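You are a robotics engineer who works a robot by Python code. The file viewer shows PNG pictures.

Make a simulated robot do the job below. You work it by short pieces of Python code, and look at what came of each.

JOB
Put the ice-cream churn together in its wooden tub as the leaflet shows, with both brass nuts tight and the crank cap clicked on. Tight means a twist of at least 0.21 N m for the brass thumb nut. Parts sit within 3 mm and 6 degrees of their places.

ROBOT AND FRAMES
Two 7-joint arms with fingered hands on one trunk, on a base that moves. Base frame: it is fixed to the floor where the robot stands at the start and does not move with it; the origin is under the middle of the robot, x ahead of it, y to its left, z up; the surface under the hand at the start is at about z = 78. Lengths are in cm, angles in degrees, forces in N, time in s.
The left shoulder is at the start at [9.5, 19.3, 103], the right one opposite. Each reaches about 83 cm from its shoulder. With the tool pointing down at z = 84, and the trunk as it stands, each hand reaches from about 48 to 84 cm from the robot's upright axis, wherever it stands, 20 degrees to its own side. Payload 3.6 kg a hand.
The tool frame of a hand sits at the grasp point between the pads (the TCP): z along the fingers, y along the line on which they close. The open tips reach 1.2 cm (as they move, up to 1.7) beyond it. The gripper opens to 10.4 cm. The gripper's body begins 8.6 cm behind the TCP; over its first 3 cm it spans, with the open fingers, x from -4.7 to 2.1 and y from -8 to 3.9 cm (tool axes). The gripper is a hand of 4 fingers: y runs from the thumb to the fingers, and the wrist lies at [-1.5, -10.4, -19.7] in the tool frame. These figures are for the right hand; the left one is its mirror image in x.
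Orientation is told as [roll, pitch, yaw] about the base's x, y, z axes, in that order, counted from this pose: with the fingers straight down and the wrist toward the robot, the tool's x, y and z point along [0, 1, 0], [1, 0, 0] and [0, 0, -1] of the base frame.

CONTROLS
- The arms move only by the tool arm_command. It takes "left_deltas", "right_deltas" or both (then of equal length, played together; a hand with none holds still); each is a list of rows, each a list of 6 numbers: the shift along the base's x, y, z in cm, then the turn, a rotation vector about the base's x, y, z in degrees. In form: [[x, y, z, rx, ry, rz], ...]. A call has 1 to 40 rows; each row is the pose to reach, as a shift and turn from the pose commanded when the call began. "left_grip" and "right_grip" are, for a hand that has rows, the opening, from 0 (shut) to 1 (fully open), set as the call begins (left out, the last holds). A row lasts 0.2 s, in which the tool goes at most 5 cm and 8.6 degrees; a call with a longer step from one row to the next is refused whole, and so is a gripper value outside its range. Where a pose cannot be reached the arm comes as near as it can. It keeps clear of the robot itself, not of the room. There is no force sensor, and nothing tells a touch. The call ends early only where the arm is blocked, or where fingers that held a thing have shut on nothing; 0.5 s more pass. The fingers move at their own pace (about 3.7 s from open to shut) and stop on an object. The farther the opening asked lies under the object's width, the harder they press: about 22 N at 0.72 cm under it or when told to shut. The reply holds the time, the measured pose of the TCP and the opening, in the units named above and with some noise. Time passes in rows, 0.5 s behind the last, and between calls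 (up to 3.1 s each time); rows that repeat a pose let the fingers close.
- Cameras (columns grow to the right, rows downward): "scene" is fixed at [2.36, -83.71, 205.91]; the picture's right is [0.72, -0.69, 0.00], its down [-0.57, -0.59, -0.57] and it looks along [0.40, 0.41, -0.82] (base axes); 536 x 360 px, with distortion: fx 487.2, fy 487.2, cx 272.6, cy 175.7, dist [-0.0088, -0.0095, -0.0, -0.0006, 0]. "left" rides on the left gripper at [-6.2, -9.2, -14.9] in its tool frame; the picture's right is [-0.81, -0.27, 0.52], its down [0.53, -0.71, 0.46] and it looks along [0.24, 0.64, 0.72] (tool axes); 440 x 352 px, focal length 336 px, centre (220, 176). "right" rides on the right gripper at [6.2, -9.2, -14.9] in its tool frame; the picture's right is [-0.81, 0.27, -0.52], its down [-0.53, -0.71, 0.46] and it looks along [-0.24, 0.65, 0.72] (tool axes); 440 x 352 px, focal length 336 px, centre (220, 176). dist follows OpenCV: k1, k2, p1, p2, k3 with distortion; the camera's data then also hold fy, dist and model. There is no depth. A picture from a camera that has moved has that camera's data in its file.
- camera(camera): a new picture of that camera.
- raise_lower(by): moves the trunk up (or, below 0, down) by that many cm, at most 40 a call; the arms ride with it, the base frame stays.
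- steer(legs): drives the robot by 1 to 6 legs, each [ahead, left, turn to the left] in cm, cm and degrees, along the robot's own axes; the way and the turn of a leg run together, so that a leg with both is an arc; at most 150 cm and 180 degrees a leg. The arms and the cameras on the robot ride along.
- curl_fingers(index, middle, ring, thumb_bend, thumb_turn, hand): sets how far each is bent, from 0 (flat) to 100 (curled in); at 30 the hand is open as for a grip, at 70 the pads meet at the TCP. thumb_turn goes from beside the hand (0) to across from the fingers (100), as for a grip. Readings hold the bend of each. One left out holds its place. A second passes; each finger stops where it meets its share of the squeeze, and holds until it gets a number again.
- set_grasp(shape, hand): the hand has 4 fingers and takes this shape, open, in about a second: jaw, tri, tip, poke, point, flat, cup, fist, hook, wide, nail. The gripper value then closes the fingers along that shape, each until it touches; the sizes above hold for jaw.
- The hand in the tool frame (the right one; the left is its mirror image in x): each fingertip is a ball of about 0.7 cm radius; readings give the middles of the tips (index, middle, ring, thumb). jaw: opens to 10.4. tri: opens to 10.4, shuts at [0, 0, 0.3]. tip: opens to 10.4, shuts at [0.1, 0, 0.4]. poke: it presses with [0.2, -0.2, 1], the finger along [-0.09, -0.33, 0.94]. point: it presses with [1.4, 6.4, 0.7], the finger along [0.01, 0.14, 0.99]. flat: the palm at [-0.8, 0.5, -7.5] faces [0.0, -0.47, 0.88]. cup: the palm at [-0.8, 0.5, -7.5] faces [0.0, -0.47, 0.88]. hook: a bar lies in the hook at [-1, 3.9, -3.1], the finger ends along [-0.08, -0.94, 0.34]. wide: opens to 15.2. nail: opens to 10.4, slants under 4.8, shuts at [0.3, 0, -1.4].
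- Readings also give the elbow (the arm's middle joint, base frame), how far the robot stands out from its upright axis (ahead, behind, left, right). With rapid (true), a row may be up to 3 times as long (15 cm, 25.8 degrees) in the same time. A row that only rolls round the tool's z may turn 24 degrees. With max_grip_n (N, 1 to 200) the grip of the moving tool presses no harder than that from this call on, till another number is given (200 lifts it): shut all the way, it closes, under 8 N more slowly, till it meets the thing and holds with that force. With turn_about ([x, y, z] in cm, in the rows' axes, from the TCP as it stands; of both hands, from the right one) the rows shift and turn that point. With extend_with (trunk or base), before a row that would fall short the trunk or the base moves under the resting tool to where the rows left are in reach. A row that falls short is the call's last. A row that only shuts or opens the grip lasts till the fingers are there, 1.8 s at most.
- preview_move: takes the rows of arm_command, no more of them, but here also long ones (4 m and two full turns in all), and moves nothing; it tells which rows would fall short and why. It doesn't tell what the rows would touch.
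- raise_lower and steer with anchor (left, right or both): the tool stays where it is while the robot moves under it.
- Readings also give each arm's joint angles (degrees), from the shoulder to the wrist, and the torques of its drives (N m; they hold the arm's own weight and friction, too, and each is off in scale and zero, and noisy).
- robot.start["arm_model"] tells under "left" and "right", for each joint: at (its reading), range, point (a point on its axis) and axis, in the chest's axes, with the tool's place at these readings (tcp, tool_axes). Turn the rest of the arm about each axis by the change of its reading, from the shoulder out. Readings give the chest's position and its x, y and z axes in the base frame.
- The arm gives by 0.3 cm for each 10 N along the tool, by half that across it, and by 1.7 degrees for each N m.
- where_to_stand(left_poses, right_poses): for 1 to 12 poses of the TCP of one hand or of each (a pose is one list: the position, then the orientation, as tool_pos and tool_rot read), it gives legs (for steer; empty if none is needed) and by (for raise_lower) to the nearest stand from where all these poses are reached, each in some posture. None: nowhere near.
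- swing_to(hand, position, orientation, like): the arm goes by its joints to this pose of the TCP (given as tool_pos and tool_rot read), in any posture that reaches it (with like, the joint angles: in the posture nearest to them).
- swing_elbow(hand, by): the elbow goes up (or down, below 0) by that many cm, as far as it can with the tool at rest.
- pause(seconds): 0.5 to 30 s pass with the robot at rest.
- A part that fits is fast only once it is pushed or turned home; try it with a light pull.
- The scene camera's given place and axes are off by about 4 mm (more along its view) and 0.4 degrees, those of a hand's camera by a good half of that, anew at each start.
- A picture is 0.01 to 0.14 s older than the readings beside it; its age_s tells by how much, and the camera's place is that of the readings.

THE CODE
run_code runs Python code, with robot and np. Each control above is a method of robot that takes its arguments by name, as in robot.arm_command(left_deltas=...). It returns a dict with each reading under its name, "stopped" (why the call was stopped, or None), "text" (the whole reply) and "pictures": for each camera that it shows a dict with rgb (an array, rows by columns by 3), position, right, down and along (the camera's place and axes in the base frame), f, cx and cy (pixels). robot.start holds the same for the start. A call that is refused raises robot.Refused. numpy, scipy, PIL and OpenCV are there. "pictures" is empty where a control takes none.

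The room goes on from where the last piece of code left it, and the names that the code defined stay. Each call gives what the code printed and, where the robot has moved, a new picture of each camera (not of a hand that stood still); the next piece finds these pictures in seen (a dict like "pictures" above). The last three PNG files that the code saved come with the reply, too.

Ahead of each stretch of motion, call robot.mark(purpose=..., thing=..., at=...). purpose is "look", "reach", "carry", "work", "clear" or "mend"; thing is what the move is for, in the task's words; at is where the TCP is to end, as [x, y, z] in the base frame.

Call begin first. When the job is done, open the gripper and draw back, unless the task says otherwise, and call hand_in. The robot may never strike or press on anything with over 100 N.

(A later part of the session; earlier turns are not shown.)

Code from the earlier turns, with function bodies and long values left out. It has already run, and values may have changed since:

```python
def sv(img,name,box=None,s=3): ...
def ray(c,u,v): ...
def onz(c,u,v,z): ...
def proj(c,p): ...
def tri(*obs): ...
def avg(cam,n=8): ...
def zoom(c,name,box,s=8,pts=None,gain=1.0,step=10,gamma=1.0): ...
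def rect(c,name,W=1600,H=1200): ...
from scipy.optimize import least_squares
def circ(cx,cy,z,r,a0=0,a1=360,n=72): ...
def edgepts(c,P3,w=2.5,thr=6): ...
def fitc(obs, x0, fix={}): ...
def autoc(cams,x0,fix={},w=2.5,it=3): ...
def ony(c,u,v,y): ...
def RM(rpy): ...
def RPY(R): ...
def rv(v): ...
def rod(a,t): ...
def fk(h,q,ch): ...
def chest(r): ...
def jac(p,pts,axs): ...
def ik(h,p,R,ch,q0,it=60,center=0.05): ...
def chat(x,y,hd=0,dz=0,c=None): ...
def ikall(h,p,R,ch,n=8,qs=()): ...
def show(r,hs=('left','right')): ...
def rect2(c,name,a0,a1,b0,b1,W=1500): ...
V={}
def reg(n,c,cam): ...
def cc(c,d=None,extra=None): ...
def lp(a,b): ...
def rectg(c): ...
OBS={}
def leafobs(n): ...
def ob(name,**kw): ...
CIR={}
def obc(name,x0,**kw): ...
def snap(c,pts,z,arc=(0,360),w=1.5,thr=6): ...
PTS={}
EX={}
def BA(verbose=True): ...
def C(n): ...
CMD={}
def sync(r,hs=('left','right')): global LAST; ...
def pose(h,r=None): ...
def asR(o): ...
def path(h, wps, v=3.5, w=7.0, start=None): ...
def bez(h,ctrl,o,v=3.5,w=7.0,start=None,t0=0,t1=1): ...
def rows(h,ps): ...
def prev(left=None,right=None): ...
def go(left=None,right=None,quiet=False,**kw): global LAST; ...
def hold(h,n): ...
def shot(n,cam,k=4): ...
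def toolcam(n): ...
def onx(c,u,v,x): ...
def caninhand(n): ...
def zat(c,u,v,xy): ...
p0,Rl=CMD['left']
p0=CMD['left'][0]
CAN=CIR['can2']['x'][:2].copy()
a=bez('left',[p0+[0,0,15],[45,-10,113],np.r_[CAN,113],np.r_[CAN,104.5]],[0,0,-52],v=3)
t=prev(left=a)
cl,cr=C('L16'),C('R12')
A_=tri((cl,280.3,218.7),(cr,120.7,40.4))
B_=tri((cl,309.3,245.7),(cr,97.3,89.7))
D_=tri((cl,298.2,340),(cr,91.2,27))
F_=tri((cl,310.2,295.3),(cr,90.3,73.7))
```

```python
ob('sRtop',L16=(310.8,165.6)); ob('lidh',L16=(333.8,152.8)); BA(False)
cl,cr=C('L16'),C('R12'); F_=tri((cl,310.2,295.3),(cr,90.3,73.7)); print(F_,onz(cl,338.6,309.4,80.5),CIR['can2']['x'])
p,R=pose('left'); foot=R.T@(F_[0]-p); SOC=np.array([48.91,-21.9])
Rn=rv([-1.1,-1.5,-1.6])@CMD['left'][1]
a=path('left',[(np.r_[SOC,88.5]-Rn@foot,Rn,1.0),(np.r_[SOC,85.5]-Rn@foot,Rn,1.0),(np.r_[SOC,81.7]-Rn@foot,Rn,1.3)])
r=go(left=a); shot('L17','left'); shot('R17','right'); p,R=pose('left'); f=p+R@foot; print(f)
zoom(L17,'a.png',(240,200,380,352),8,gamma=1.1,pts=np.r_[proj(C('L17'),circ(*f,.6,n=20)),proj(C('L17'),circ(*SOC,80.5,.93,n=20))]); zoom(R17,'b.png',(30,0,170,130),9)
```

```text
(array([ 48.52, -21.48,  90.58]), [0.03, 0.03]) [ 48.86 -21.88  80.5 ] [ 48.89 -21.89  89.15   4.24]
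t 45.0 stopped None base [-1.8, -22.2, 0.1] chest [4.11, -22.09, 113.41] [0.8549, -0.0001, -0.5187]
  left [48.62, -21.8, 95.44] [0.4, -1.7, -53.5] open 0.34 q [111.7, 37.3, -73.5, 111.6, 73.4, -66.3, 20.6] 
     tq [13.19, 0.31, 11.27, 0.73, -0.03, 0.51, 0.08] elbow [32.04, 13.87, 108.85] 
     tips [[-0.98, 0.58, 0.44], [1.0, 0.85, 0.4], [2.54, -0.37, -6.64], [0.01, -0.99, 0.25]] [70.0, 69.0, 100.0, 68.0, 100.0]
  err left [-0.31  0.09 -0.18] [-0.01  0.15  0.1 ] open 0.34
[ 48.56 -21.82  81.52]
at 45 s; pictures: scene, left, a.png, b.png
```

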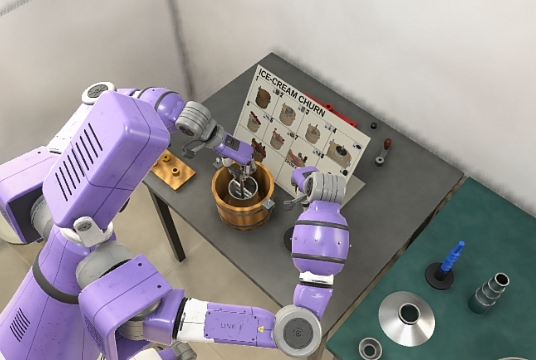

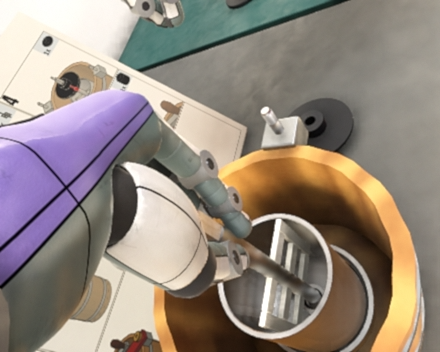

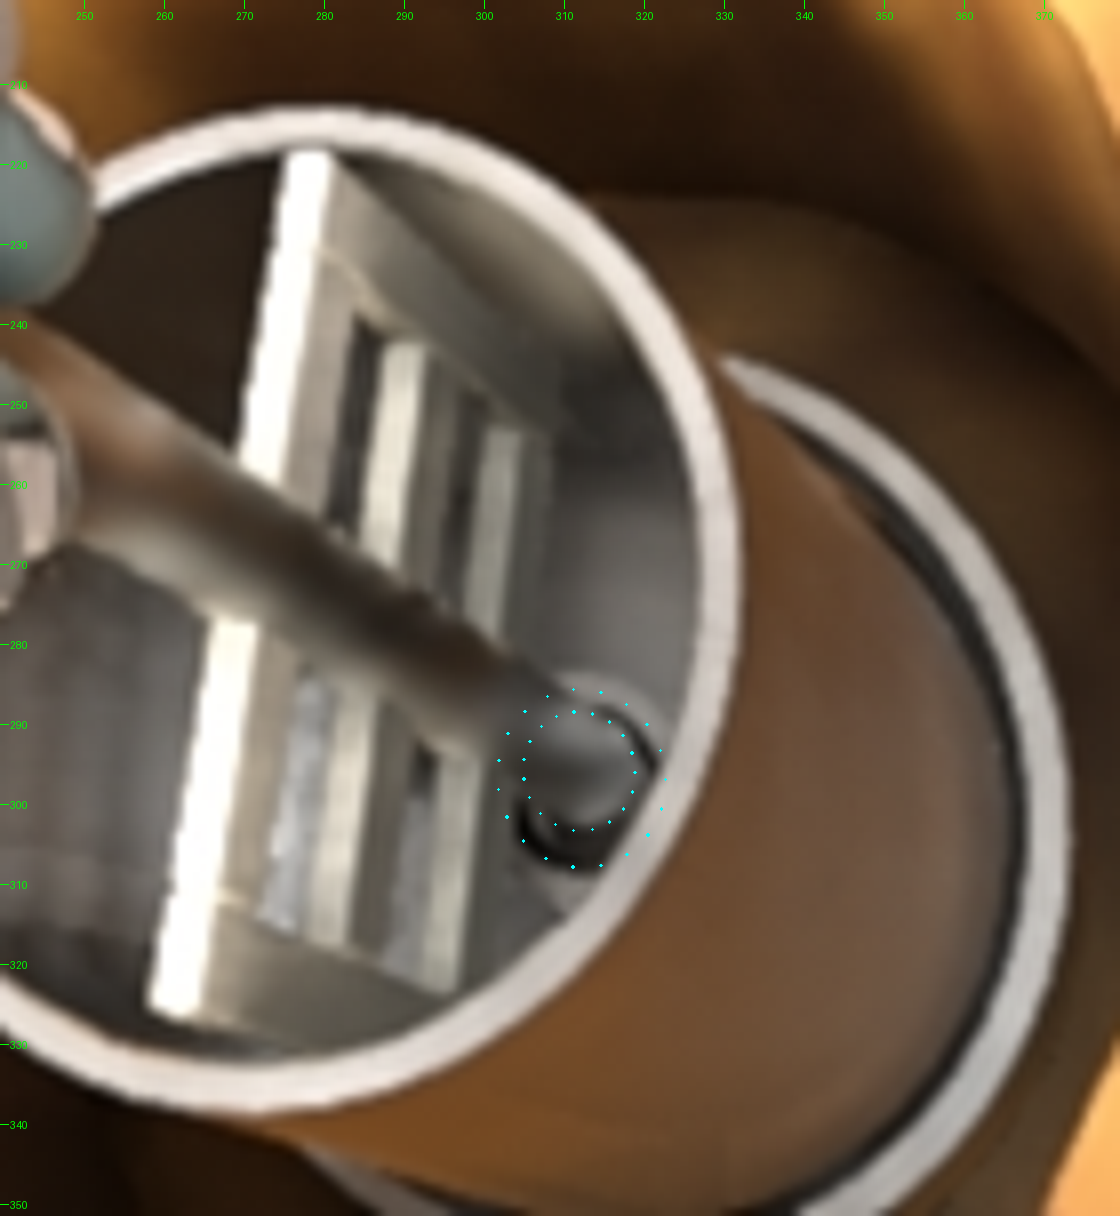

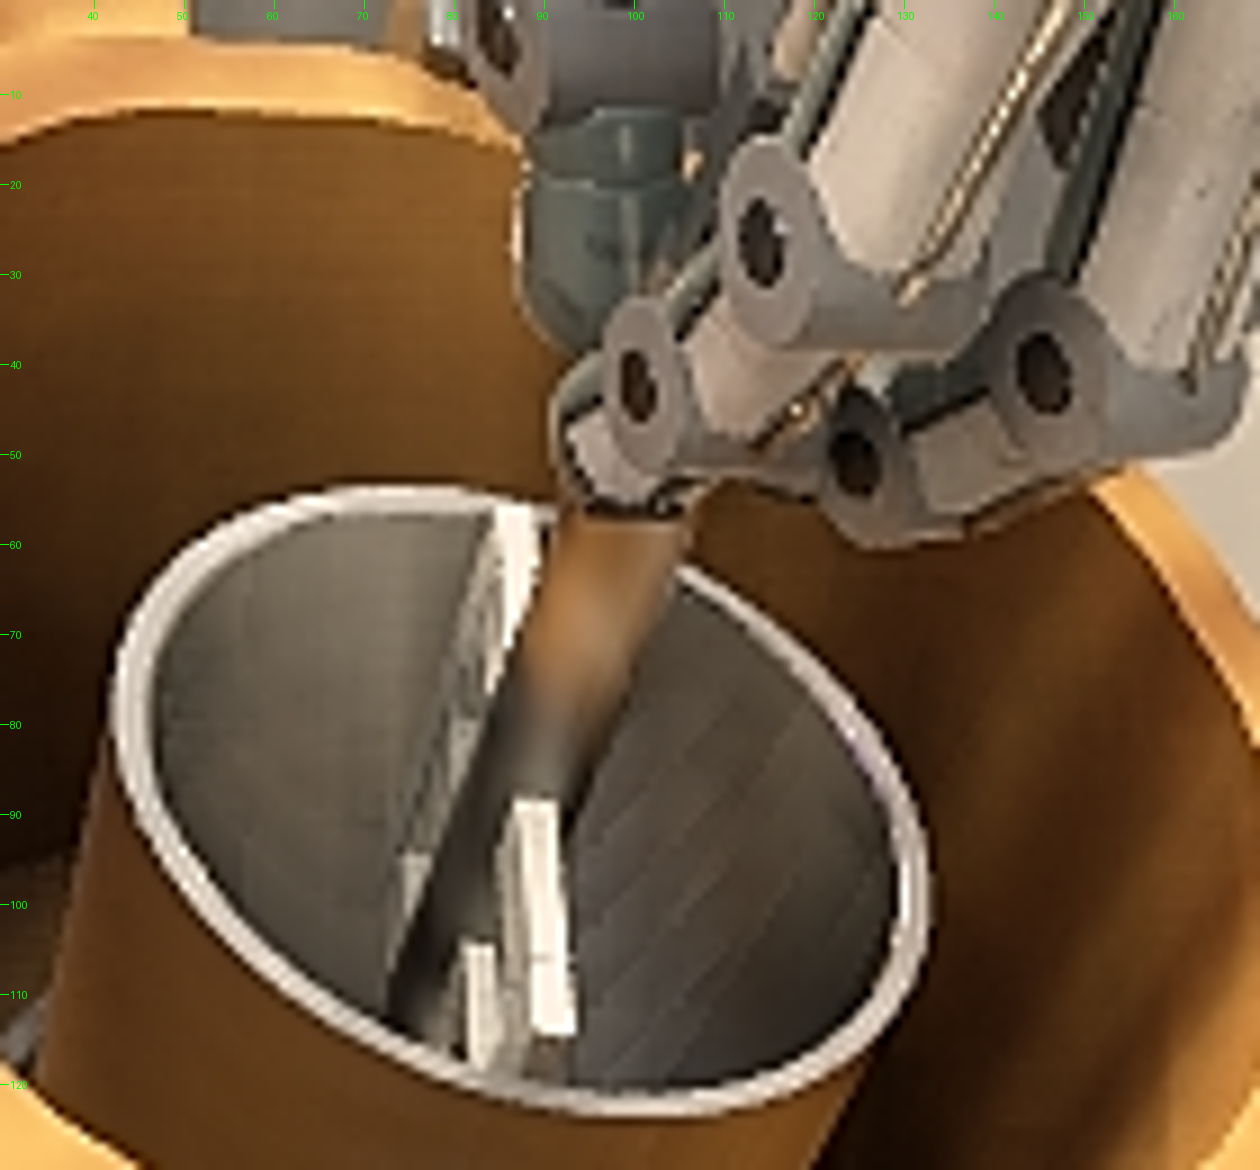

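```python
def refine(n,sig=(.08,.08,.08,.06,.06,.06)):
    c=V[n]; P=[(PTS[k],OBS[k][n]) for k in OBS if n in OBS[k] and k in PTS]; Cs=[(CIR[k]['x'],CIR[k]['o'][n]) for k in CIR if n in CIR[k]['o']]
    def res(e):
        q=cc(c,extra=e); out=[e/np.array(sig)]
        for X,uv in P: out.append((proj(q,X)-uv)/.35)
        for x,ps in Cs:
            pp=np.array([onz(q,*p,x[2]) for p in ps]); out.append((np.hypot(*(pp[:,:2]-x[:2]).T)-x[3])/np.linalg.norm(pp-q['position'],axis=1)*336/.35*min(1,np.sqrt(8/len(ps))))
        return np.concatenate(out)
    s=least_squares(res,np.zeros(6),loss='soft_l1',f_scale=2); EX[n]=s.x; print(n,'shift',C(n)['position']-cc(c)['position'],s.x[3:])
obc('can2',0,L17=snap(L17,[(255,218),(280,212.3),(310,222),(328,245),(332.3,272),(318,310),(295,333),(268,338.5)],89.1,(120,300),w=1.2))
refine('L17')
t=tri((C('L17'),278,218.3),(C('R12'),91,114.3)); t2=tri((C('L17'),261,326),(C('R12'),86.8,55.8)); print(t,t2,(t[0]+t2[0])/2)
print(onz(C('L17'),310.4,295.4,81.55))
print({k:(cc(V[k],extra=v)['position']-cc(V[k])['position']) for k,v in EX.items()})
```

```text
L17 shift [-0.02 -0.06  0.01] [ 0.01  0.01 -0.  ]
(array([ 48.79, -25.52,  89.67]), [0.03, 0.03]) (array([ 48.37, -18.31,  89.67]), [0.01, 0.01]) [ 48.58 -21.91  89.67]
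[ 48.65 -21.9   81.55]
{'L0': array([0.03, 0.02, 0.07]), 'L1': array([-0.03,  0.01, -0.03]), 'L3': array([0.  , 0.  , 0.05]), 'R0': array([-0.03,  0.04, -0.03]), 'R1': array([ 0.05, -0.  , -0.01]), 'R2': array([ 0.02, -0.02, -0.05]), 'R3': array([-0.,  0., -0.]), 'L6': array([-0.02, -0.02, -0.03]), 'R4': array([-0.  , -0.02, -0.01]), 'R6': array([ 0.01, -0.02,  0.04]), 'L9': array([-0.03, -0.04, -0.01]), 'R9': array([-0.03,  0.  ,  0.  ]), 'R10': array([-0.01,  0.02, -0.  ]), 'R12': array([0.03, 0.01, 0.04]), 'L16': array([ 0.03,  0.04, -0.03]), 'L17': array([-0.02, -0.06,  0.01])}
at 45 s; pictures: none, as the robot has not moved
```

```python
p0=CMD['left'][0]
r=go(left=path('left',[(p0+[.3,0,-.5],None,.4)]))
p,R=pose('left'); f=p+R@foot; print(f); d=SOC-f[:2]-[.04,-.05]
if np.linalg.norm(d)<.25:
    p0=CMD['left'][0]
    r=go(left=path('left',[(p0+[d[0]*.7,d[1]*.7,79.8-f[2]],None,.4)])); p,R=pose('left'); f=p+R@foot; print(f)
shot('L18','left'); shot('R18','right')
zoom(L18,'a.png',(210,190,380,352),7,gamma=1.1); zoom(R18,'b.png',(30,20,170,130),9)
```

```text
t 45.7 stopped None base [-1.8, -22.2, 0.1] chest [4.12, -22.08, 113.41] [0.8549, -0.0001, -0.5188]
  left [49.26, -21.81, 95.08] [0.3, -1.7, -53.5] open 0.28 q [111.2, 36.9, -73.7, 110.4, 73.2, -65.8, 19.7] 
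     tq [12.96, -0.31, 11.16, 0.64, -0.04, 0.59, 0.01] elbow [32.35, 13.86, 108.46] 
     tips [[-0.89, 0.7, 0.39], [1.0, 0.85, 0.4], [2.54, -0.37, -6.64], [0.01, -0.99, 0.25]] [69.0, 70.0, 100.0, 68.0, 100.0]
  err left [ 0.03  0.08 -0.04] [-0.07  0.23  0.1 ] open 0.28
[ 49.18 -21.84  81.16]
at 46 s; pictures: scene, left, a.png, b.png
```

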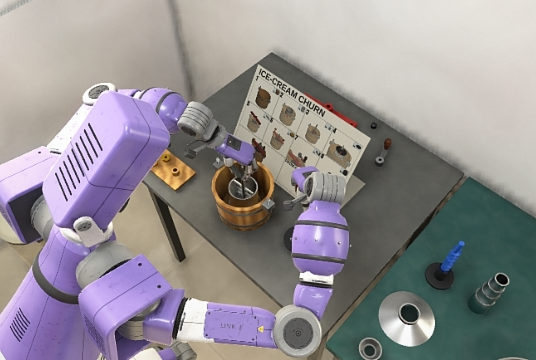

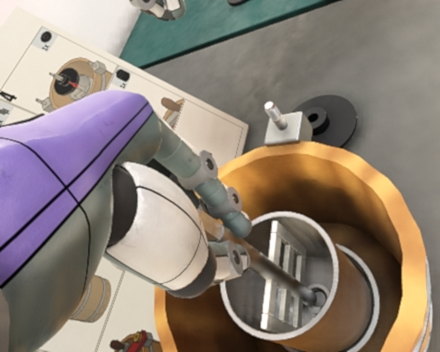

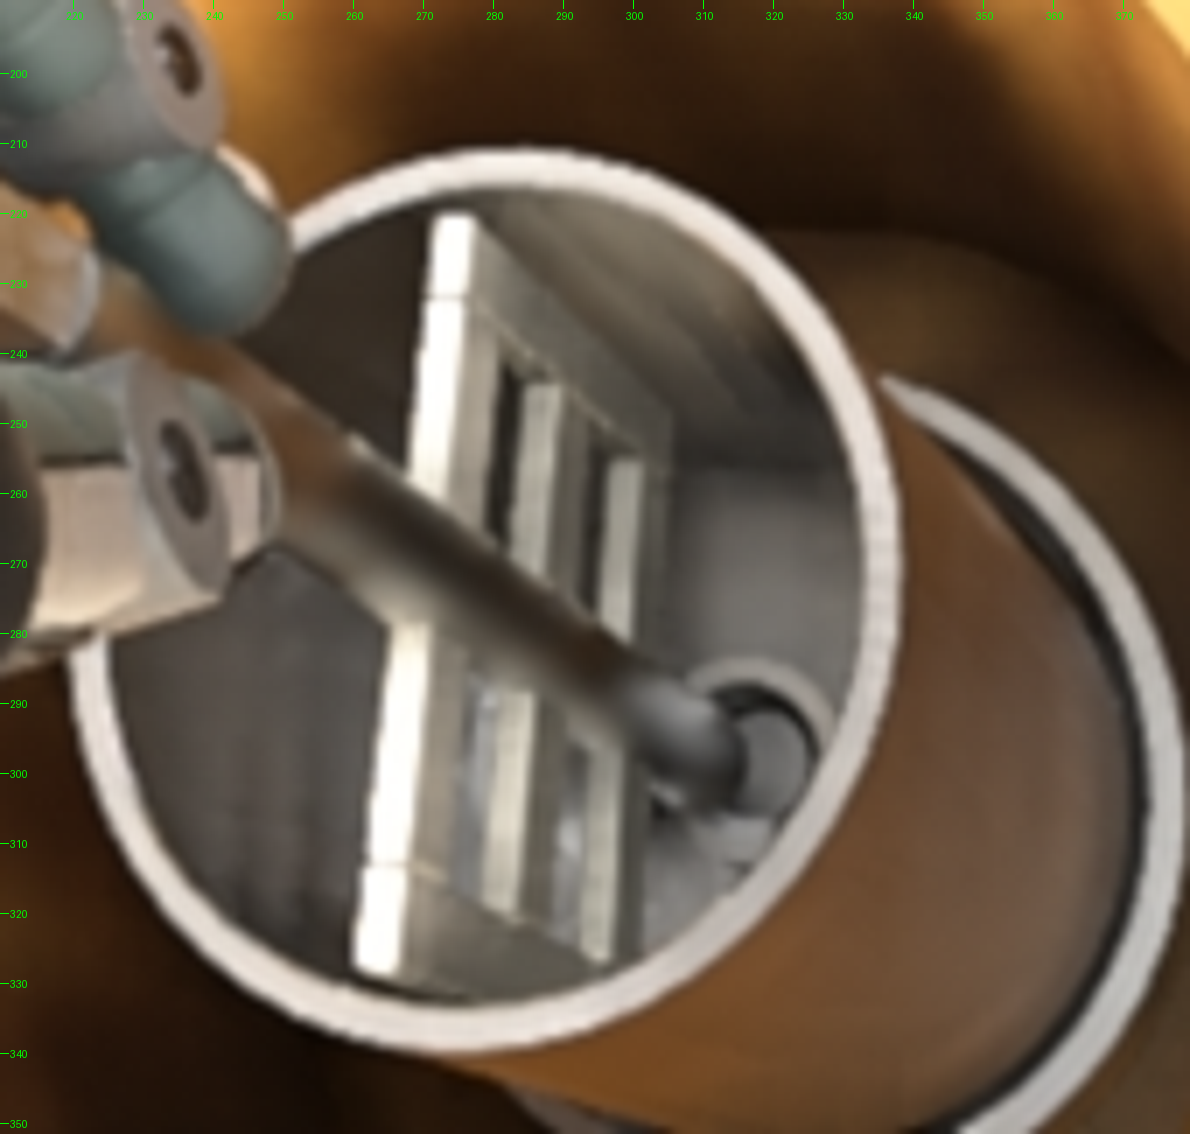

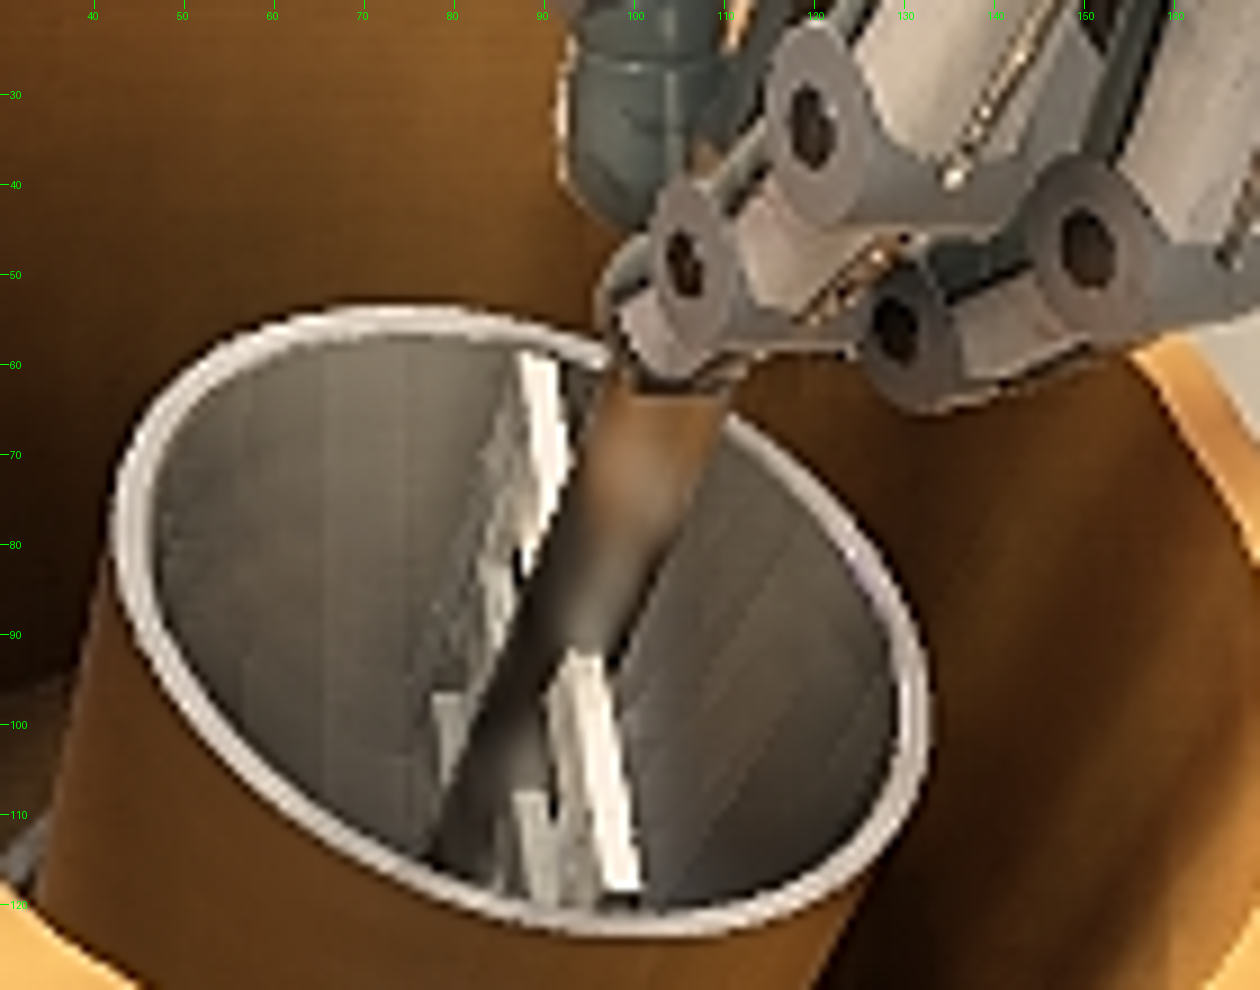

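```python
obc('can2',0,L18=snap(L18,[(255,218.5),(285,210.3),(315,221),(333,243),(338.5,272),(326,308),(300,334),(275,340)],89.1,(120,300),w=1.2))
refine('L18')
t=tri((C('L18'),274.2,219.7),(C('R12'),98.7,118.7)); t2=tri((C('L18'),263.5,328.6),(C('R12'),89.2,58.7)); print(t,t2,(t[0]+t2[0])/2,np.degrees(np.arctan2(*(t2[0]-t[0])[[1,0]])))
print('foot',onz(C('L18'),308.5,297.8,(t[0]+t2[0])[2]/2-8.05))
print('socket',tri((C('L18'),316,298.5),(C('L16'),338.6,309.4)),[onz(C('L18'),316,298.5,z) for z in (80.3,80.6,80.9)])
zoom(L18,'a.png',(285,270,340,325),18,gamma=.8); zoom(L17,'b.png',(285,270,340,325),18,gamma=.8); zoom(R16,'c.png',(70,50,115,95),22,gamma=.55)
```

```text
L18 shift [-0.09 -0.12 -0.03] [ 0.02  0.02 -0.01]
(array([ 49.63, -25.41,  89.11]), [0.03, 0.03]) (array([ 48.68, -18.18,  89.24]), [0.01, 0.01]) [ 49.15 -21.8   89.18] 97.45058711015272
foot [ 49.27 -21.66  81.13]
socket (array([ 48.99, -21.89,  80.1 ]), [0.03, 0.03]) [array([ 48.93, -21.84,  80.3 ]), array([ 48.82, -21.8 ,  80.6 ]), array([ 48.71, -21.76,  80.9 ])]
at 46 s; pictures: a.png, b.png, c.png
```

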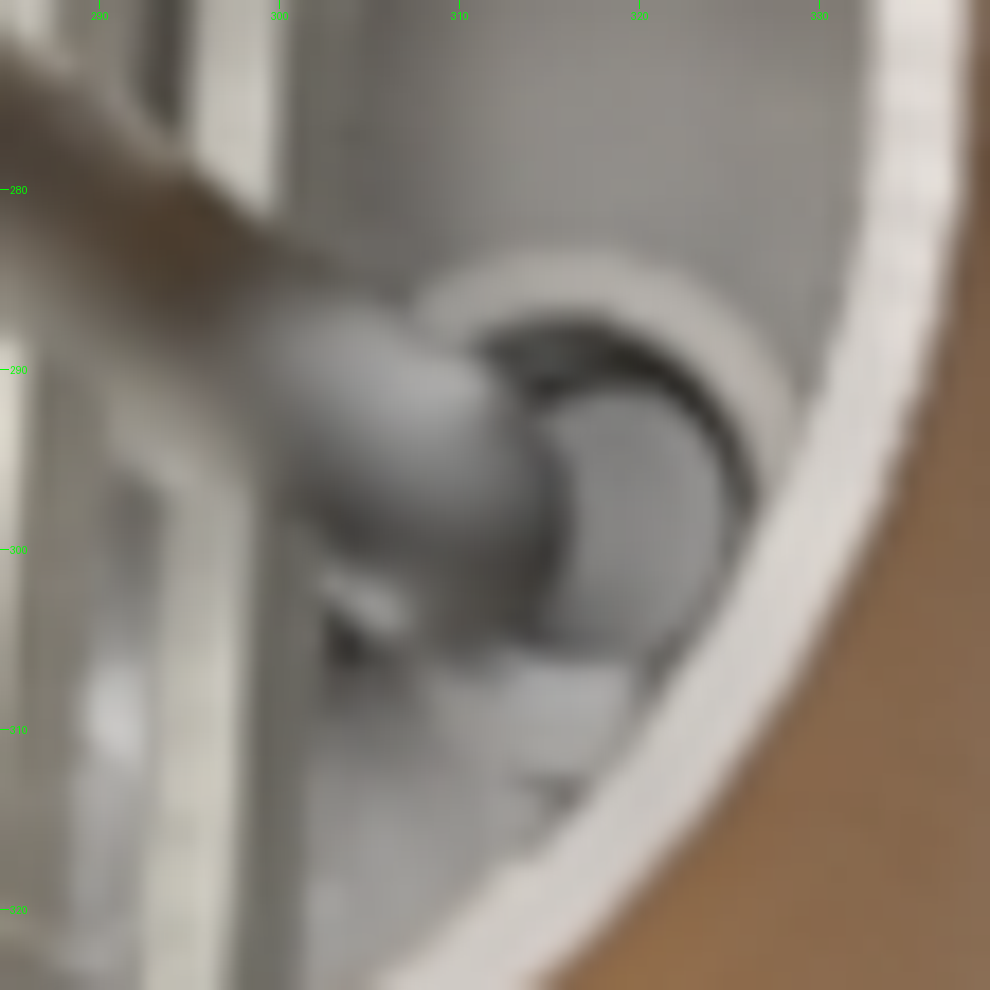

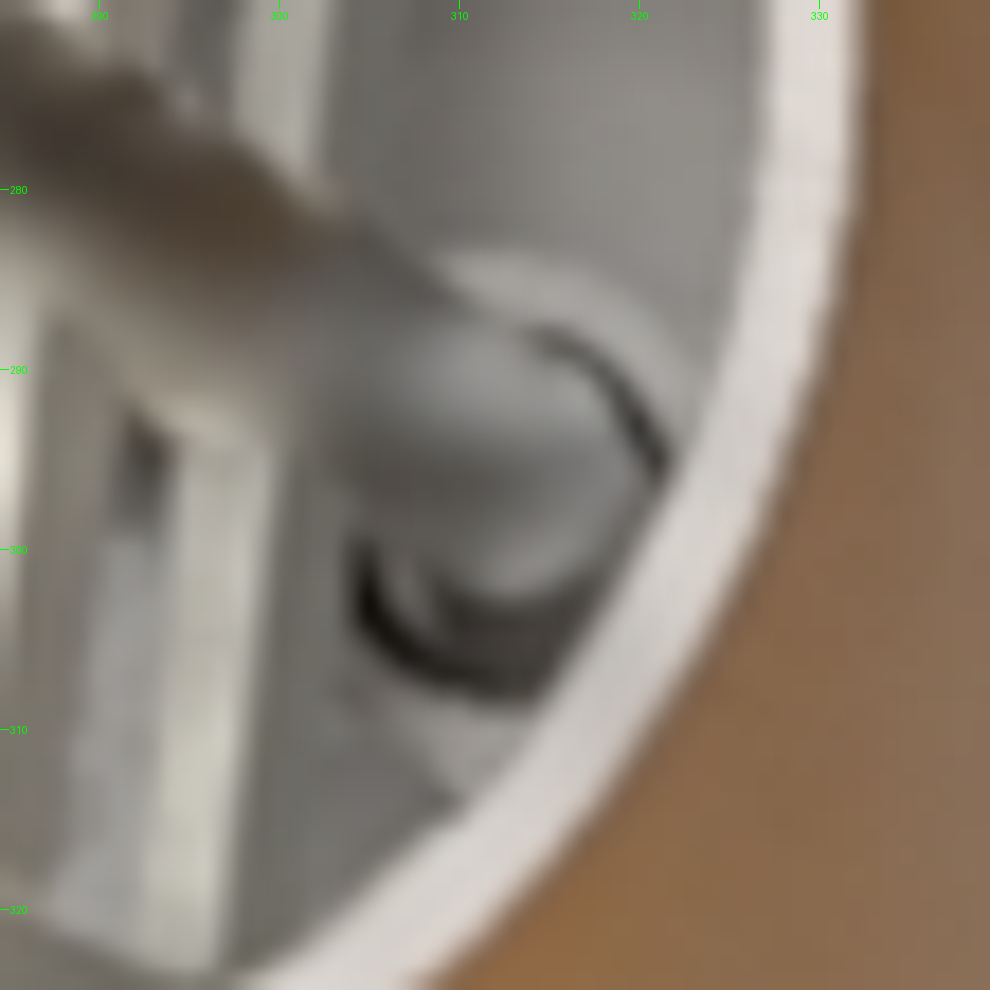

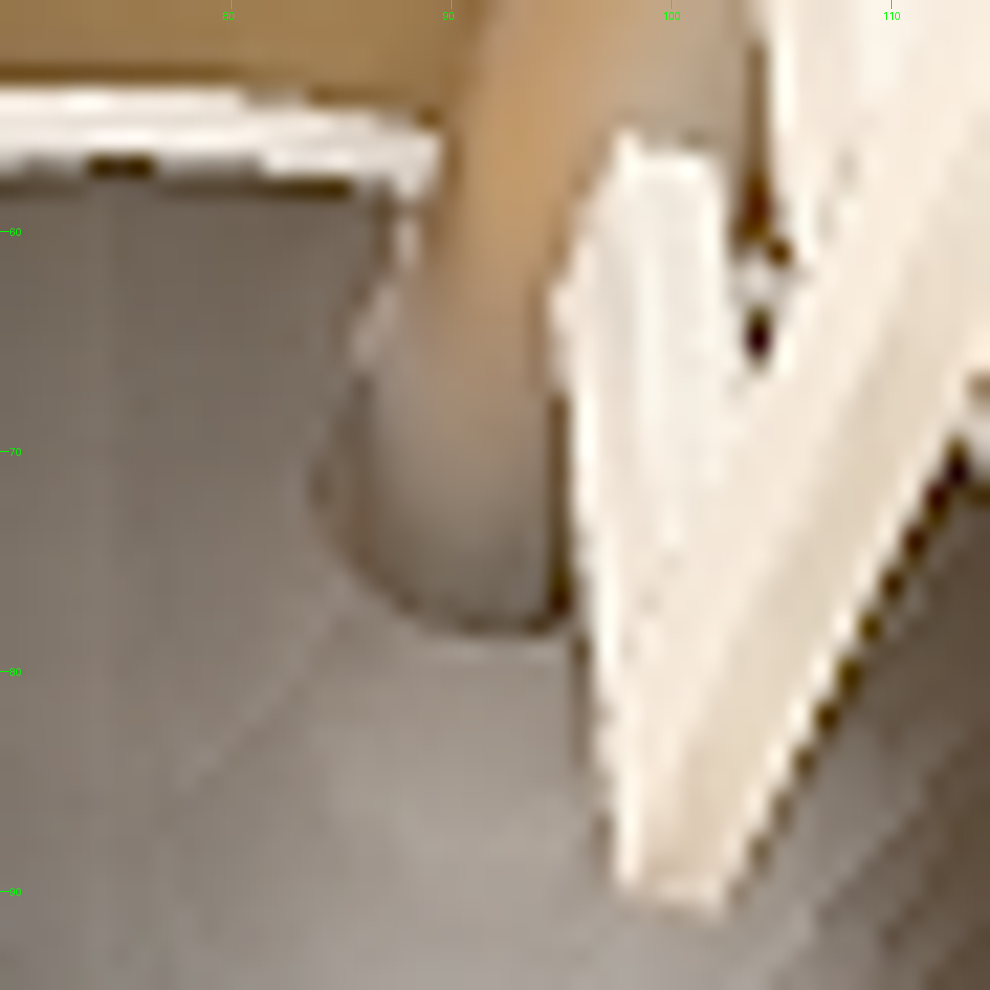

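```python
p0,R0_=CMD['left']
r=go(left=path('left',[(p0+[-.28,-.17,-.2],rv([0,0,-4])@R0_,.15)]))
shot('L19','left'); shot('R19','right')
zoom(L19,'a.png',(240,200,350,345),8,gamma=1.); zoom(R19,'b.png',(30,20,170,130),9)
```

```text
t 46.6 stopped None base [-1.8, -22.2, 0.1] chest [4.14, -21.99, 113.25] [0.8543, -0.0001, -0.5197]
  left [48.97, -22.09, 94.83] [0.3, -1.6, -57.7] open 0.28 q [111.9, 37.0, -74.6, 109.4, 76.5, -64.1, 14.5] 
     tq [12.84, -0.23, 11.63, 0.46, 0.04, 0.57, 0.02] elbow [32.12, 13.9, 108.83] 
     tips [[-0.89, 0.7, 0.39], [0.93, 0.72, 0.34], [2.54, -0.37, -6.64], [0.01, -0.99, 0.25]] [69.0, 70.0, 100.0, 68.0, 100.0]
  err left [ 0.02 -0.03 -0.09] [ 0.03  0.29 -0.1 ] open 0.28
at 47 s; pictures: scene, left, a.png, b.png
```

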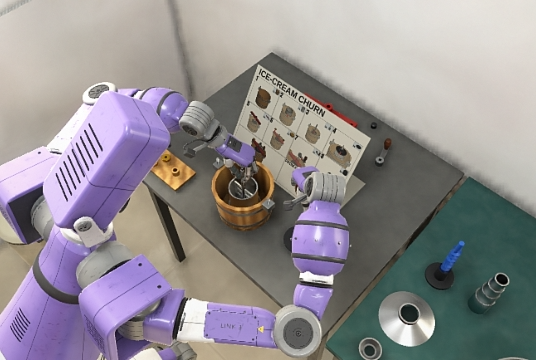

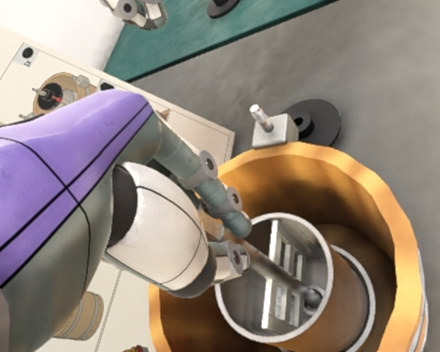

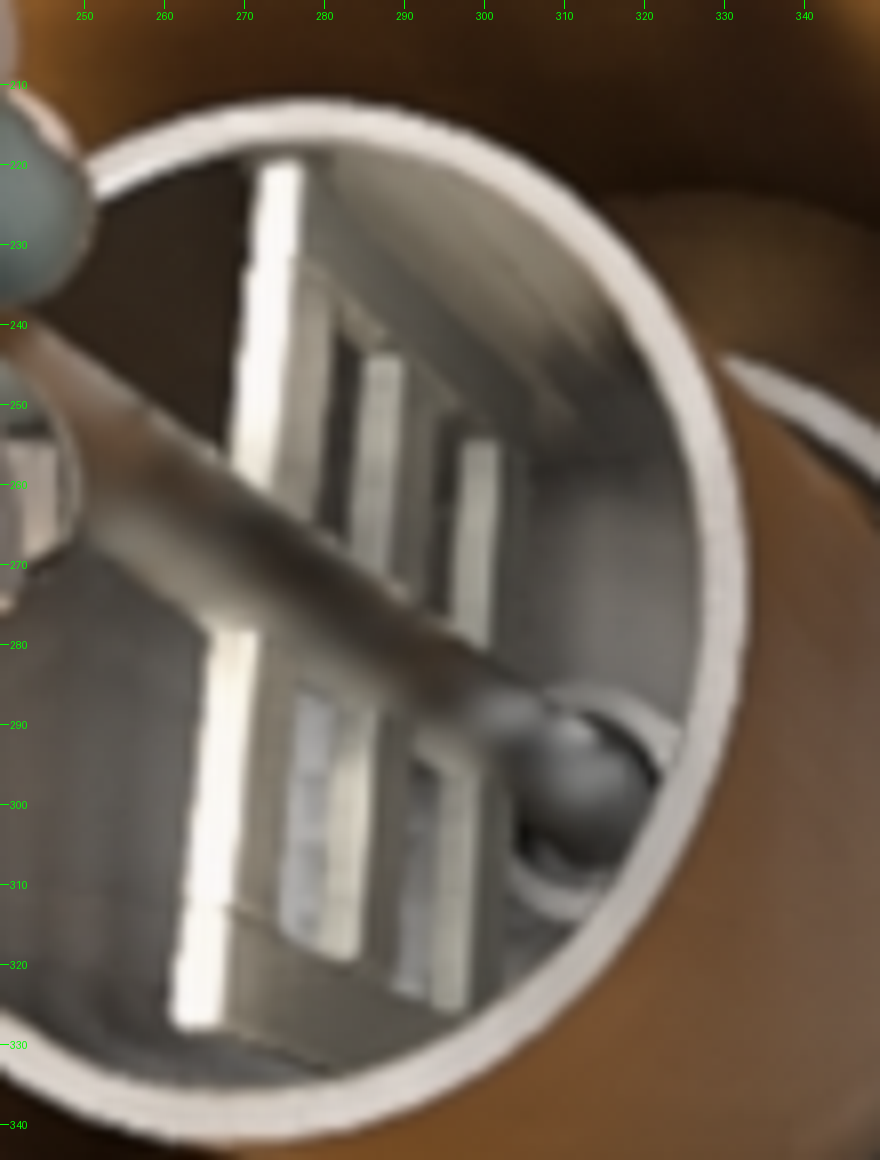

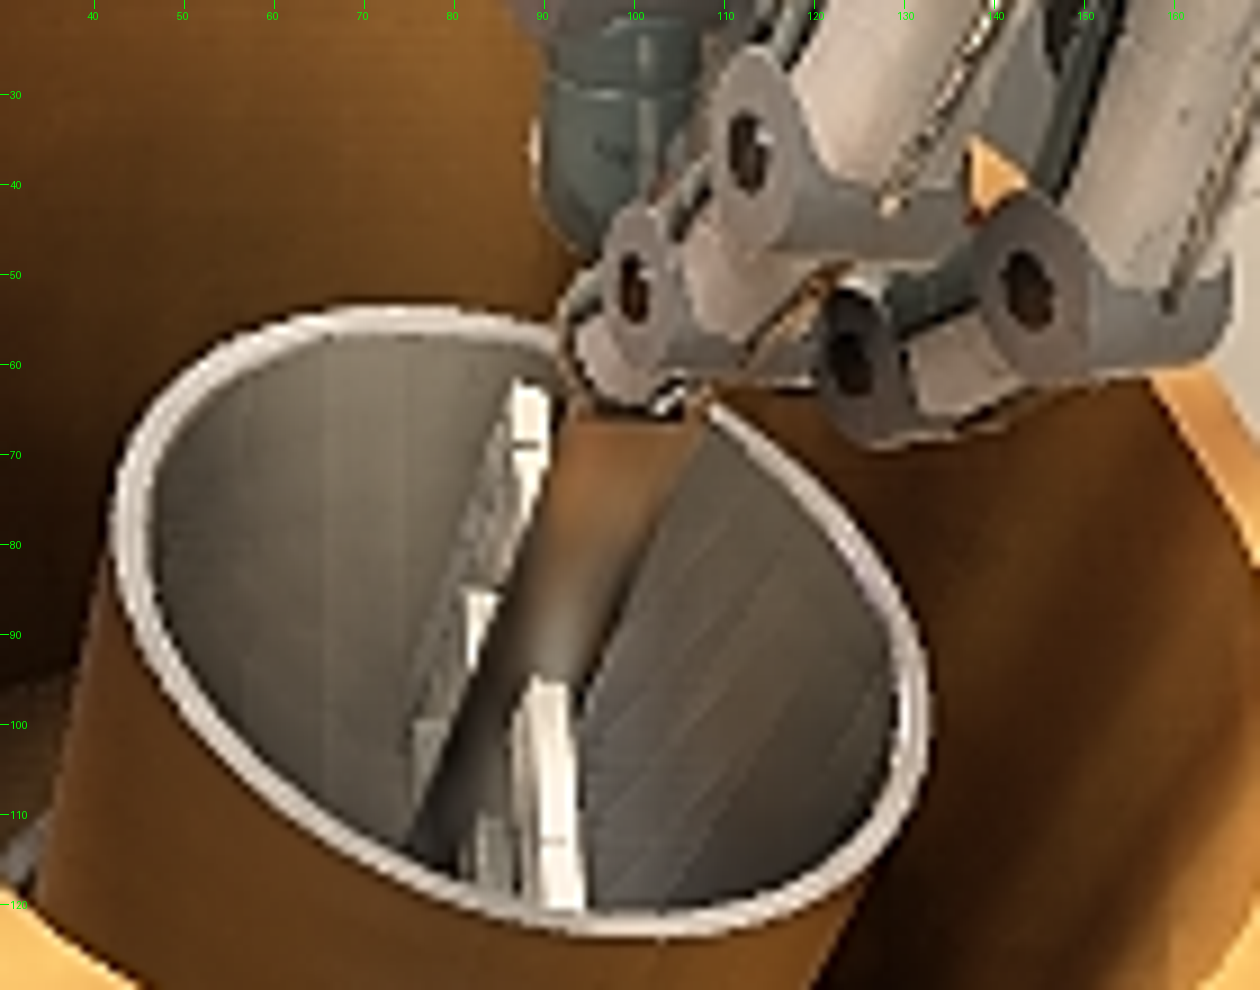

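```python
p0,R0_=CMD['left']
r=go(left=path('left',[(p0+[-.03,.05,-1.05],None,.35)]))
shot('L20','left'); shot('R20','right')
zoom(L20,'a.png',(190,190,350,345),7,gamma=1.); zoom(R20,'b.png',(30,20,170,130),9)
```

```text
t 47.7 stopped None base [-1.8, -22.2, 0.1] chest [4.14, -22.0, 113.25] [0.8544, -0.0001, -0.5197]
  left [48.86, -21.89, 93.87] [0.3, -1.6, -57.6] open 0.28 q [110.8, 37.2, -75.0, 109.6, 75.4, -63.4, 14.5] 
     tq [13.05, -0.05, 11.35, 1.22, -0.04, 0.6, 0.11] elbow [32.17, 13.91, 108.18] 
     tips [[-0.89, 0.7, 0.39], [0.93, 0.72, 0.34], [2.54, -0.37, -6.64], [0.01, -0.99, 0.25]] [69.0, 70.0, 100.0, 68.0, 100.0]
  err left [-0.06  0.12 -0.  ] [0.03 0.29 0.  ] open 0.28
at 48 s; pictures: scene, left, a.png, b.png
```

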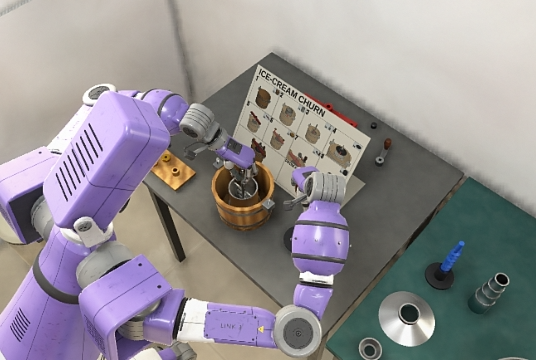

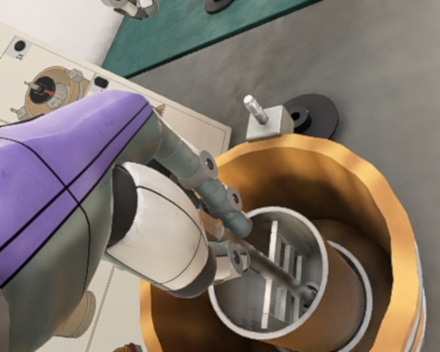

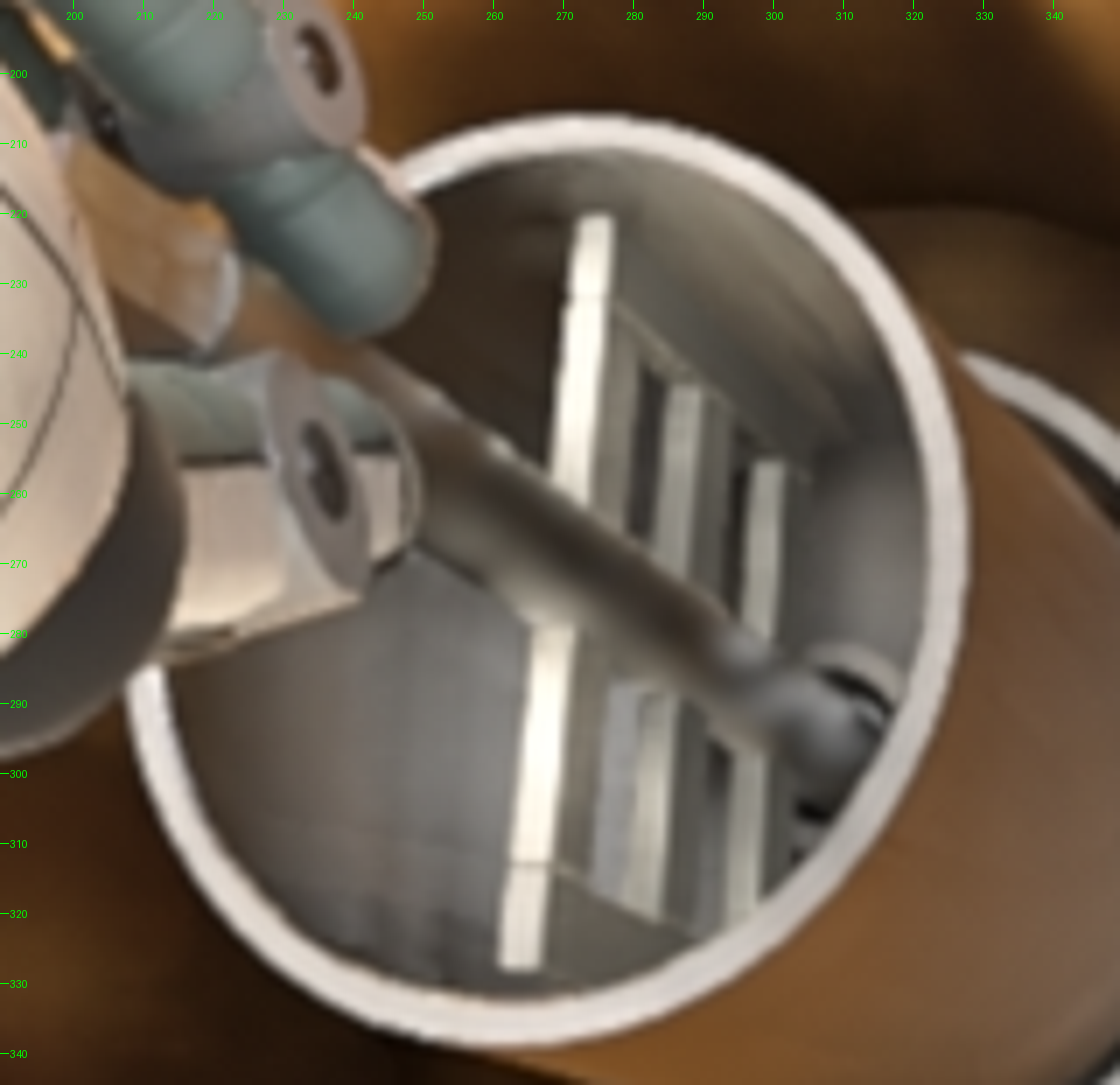

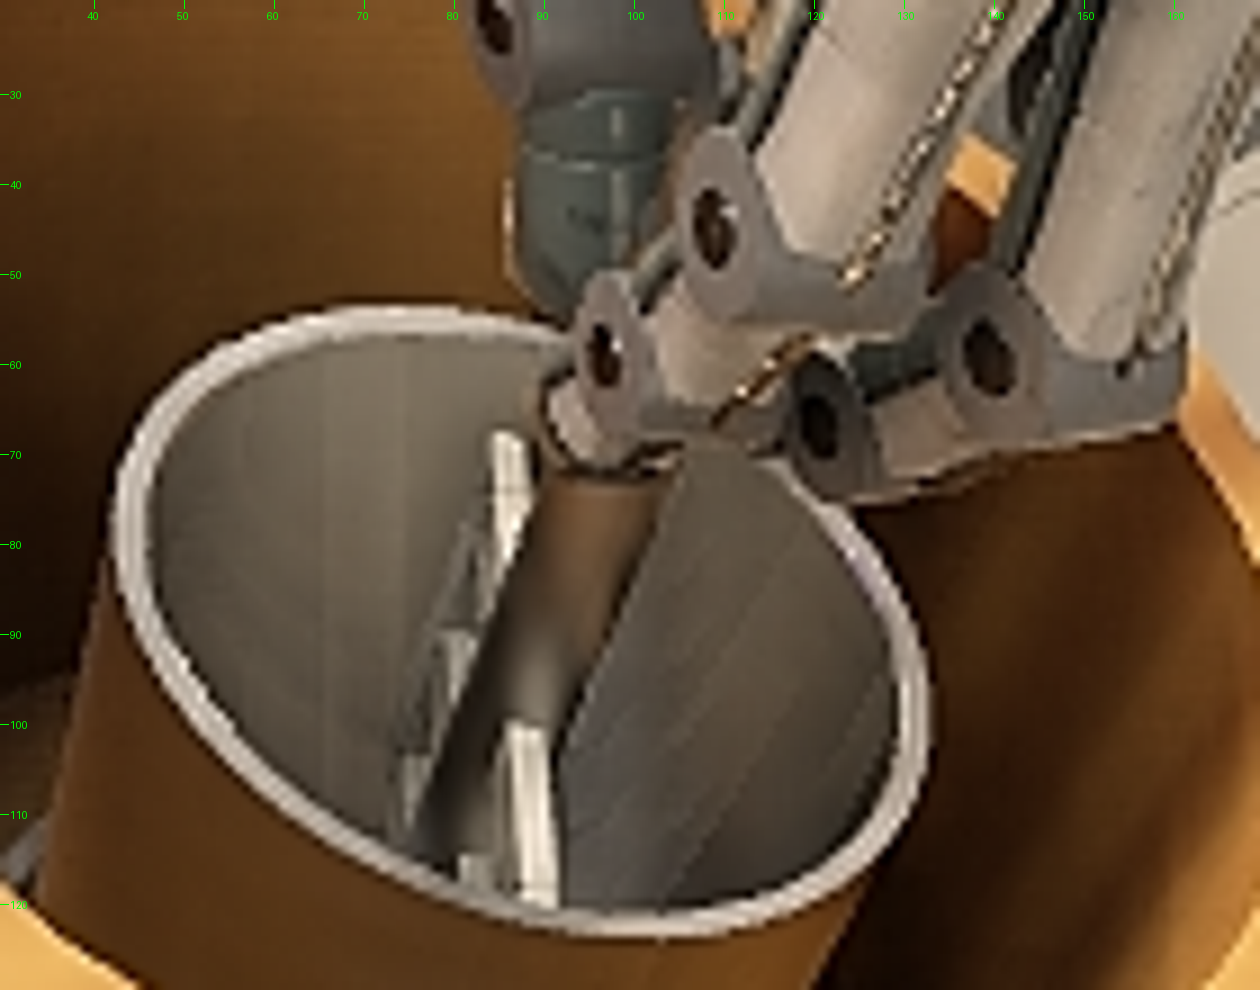

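```python
p0,R0_=CMD['left']
r=go(left=path('left',[(p0+[0,0,-.45],None,.25)]))
shot('L21','left'); shot('R21','right')
zoom(L21,'a.png',(190,190,350,345),7,gamma=1.); zoom(R21,'b.png',(30,20,170,130),9)
```

```text
t 48.6 stopped None base [-1.8, -22.2, 0.1] chest [4.11, -22.0, 113.25] [0.8545, -0.0001, -0.5194]
  left [48.88, -22.01, 93.81] [0.4, -1.9, -57.6] open 0.32 q [110.5, 37.4, -75.0, 109.8, 75.1, -63.1, 14.5] 
     tq [10.82, -0.34, 7.96, 0.43, 0.03, 0.14, -0.01] elbow [32.2, 14.08, 107.86] 
     tips [[-0.89, 0.7, 0.39], [0.9, 0.65, 0.29], [2.54, -0.37, -6.64], [0.01, -0.99, 0.25]] [70.0, 70.0, 100.0, 68.0, 100.0]
  err left [-0.04 -0.    0.39] [-0.17  0.05  0.  ] open 0.32
at 49 s; pictures: scene, a.png, b.png
```

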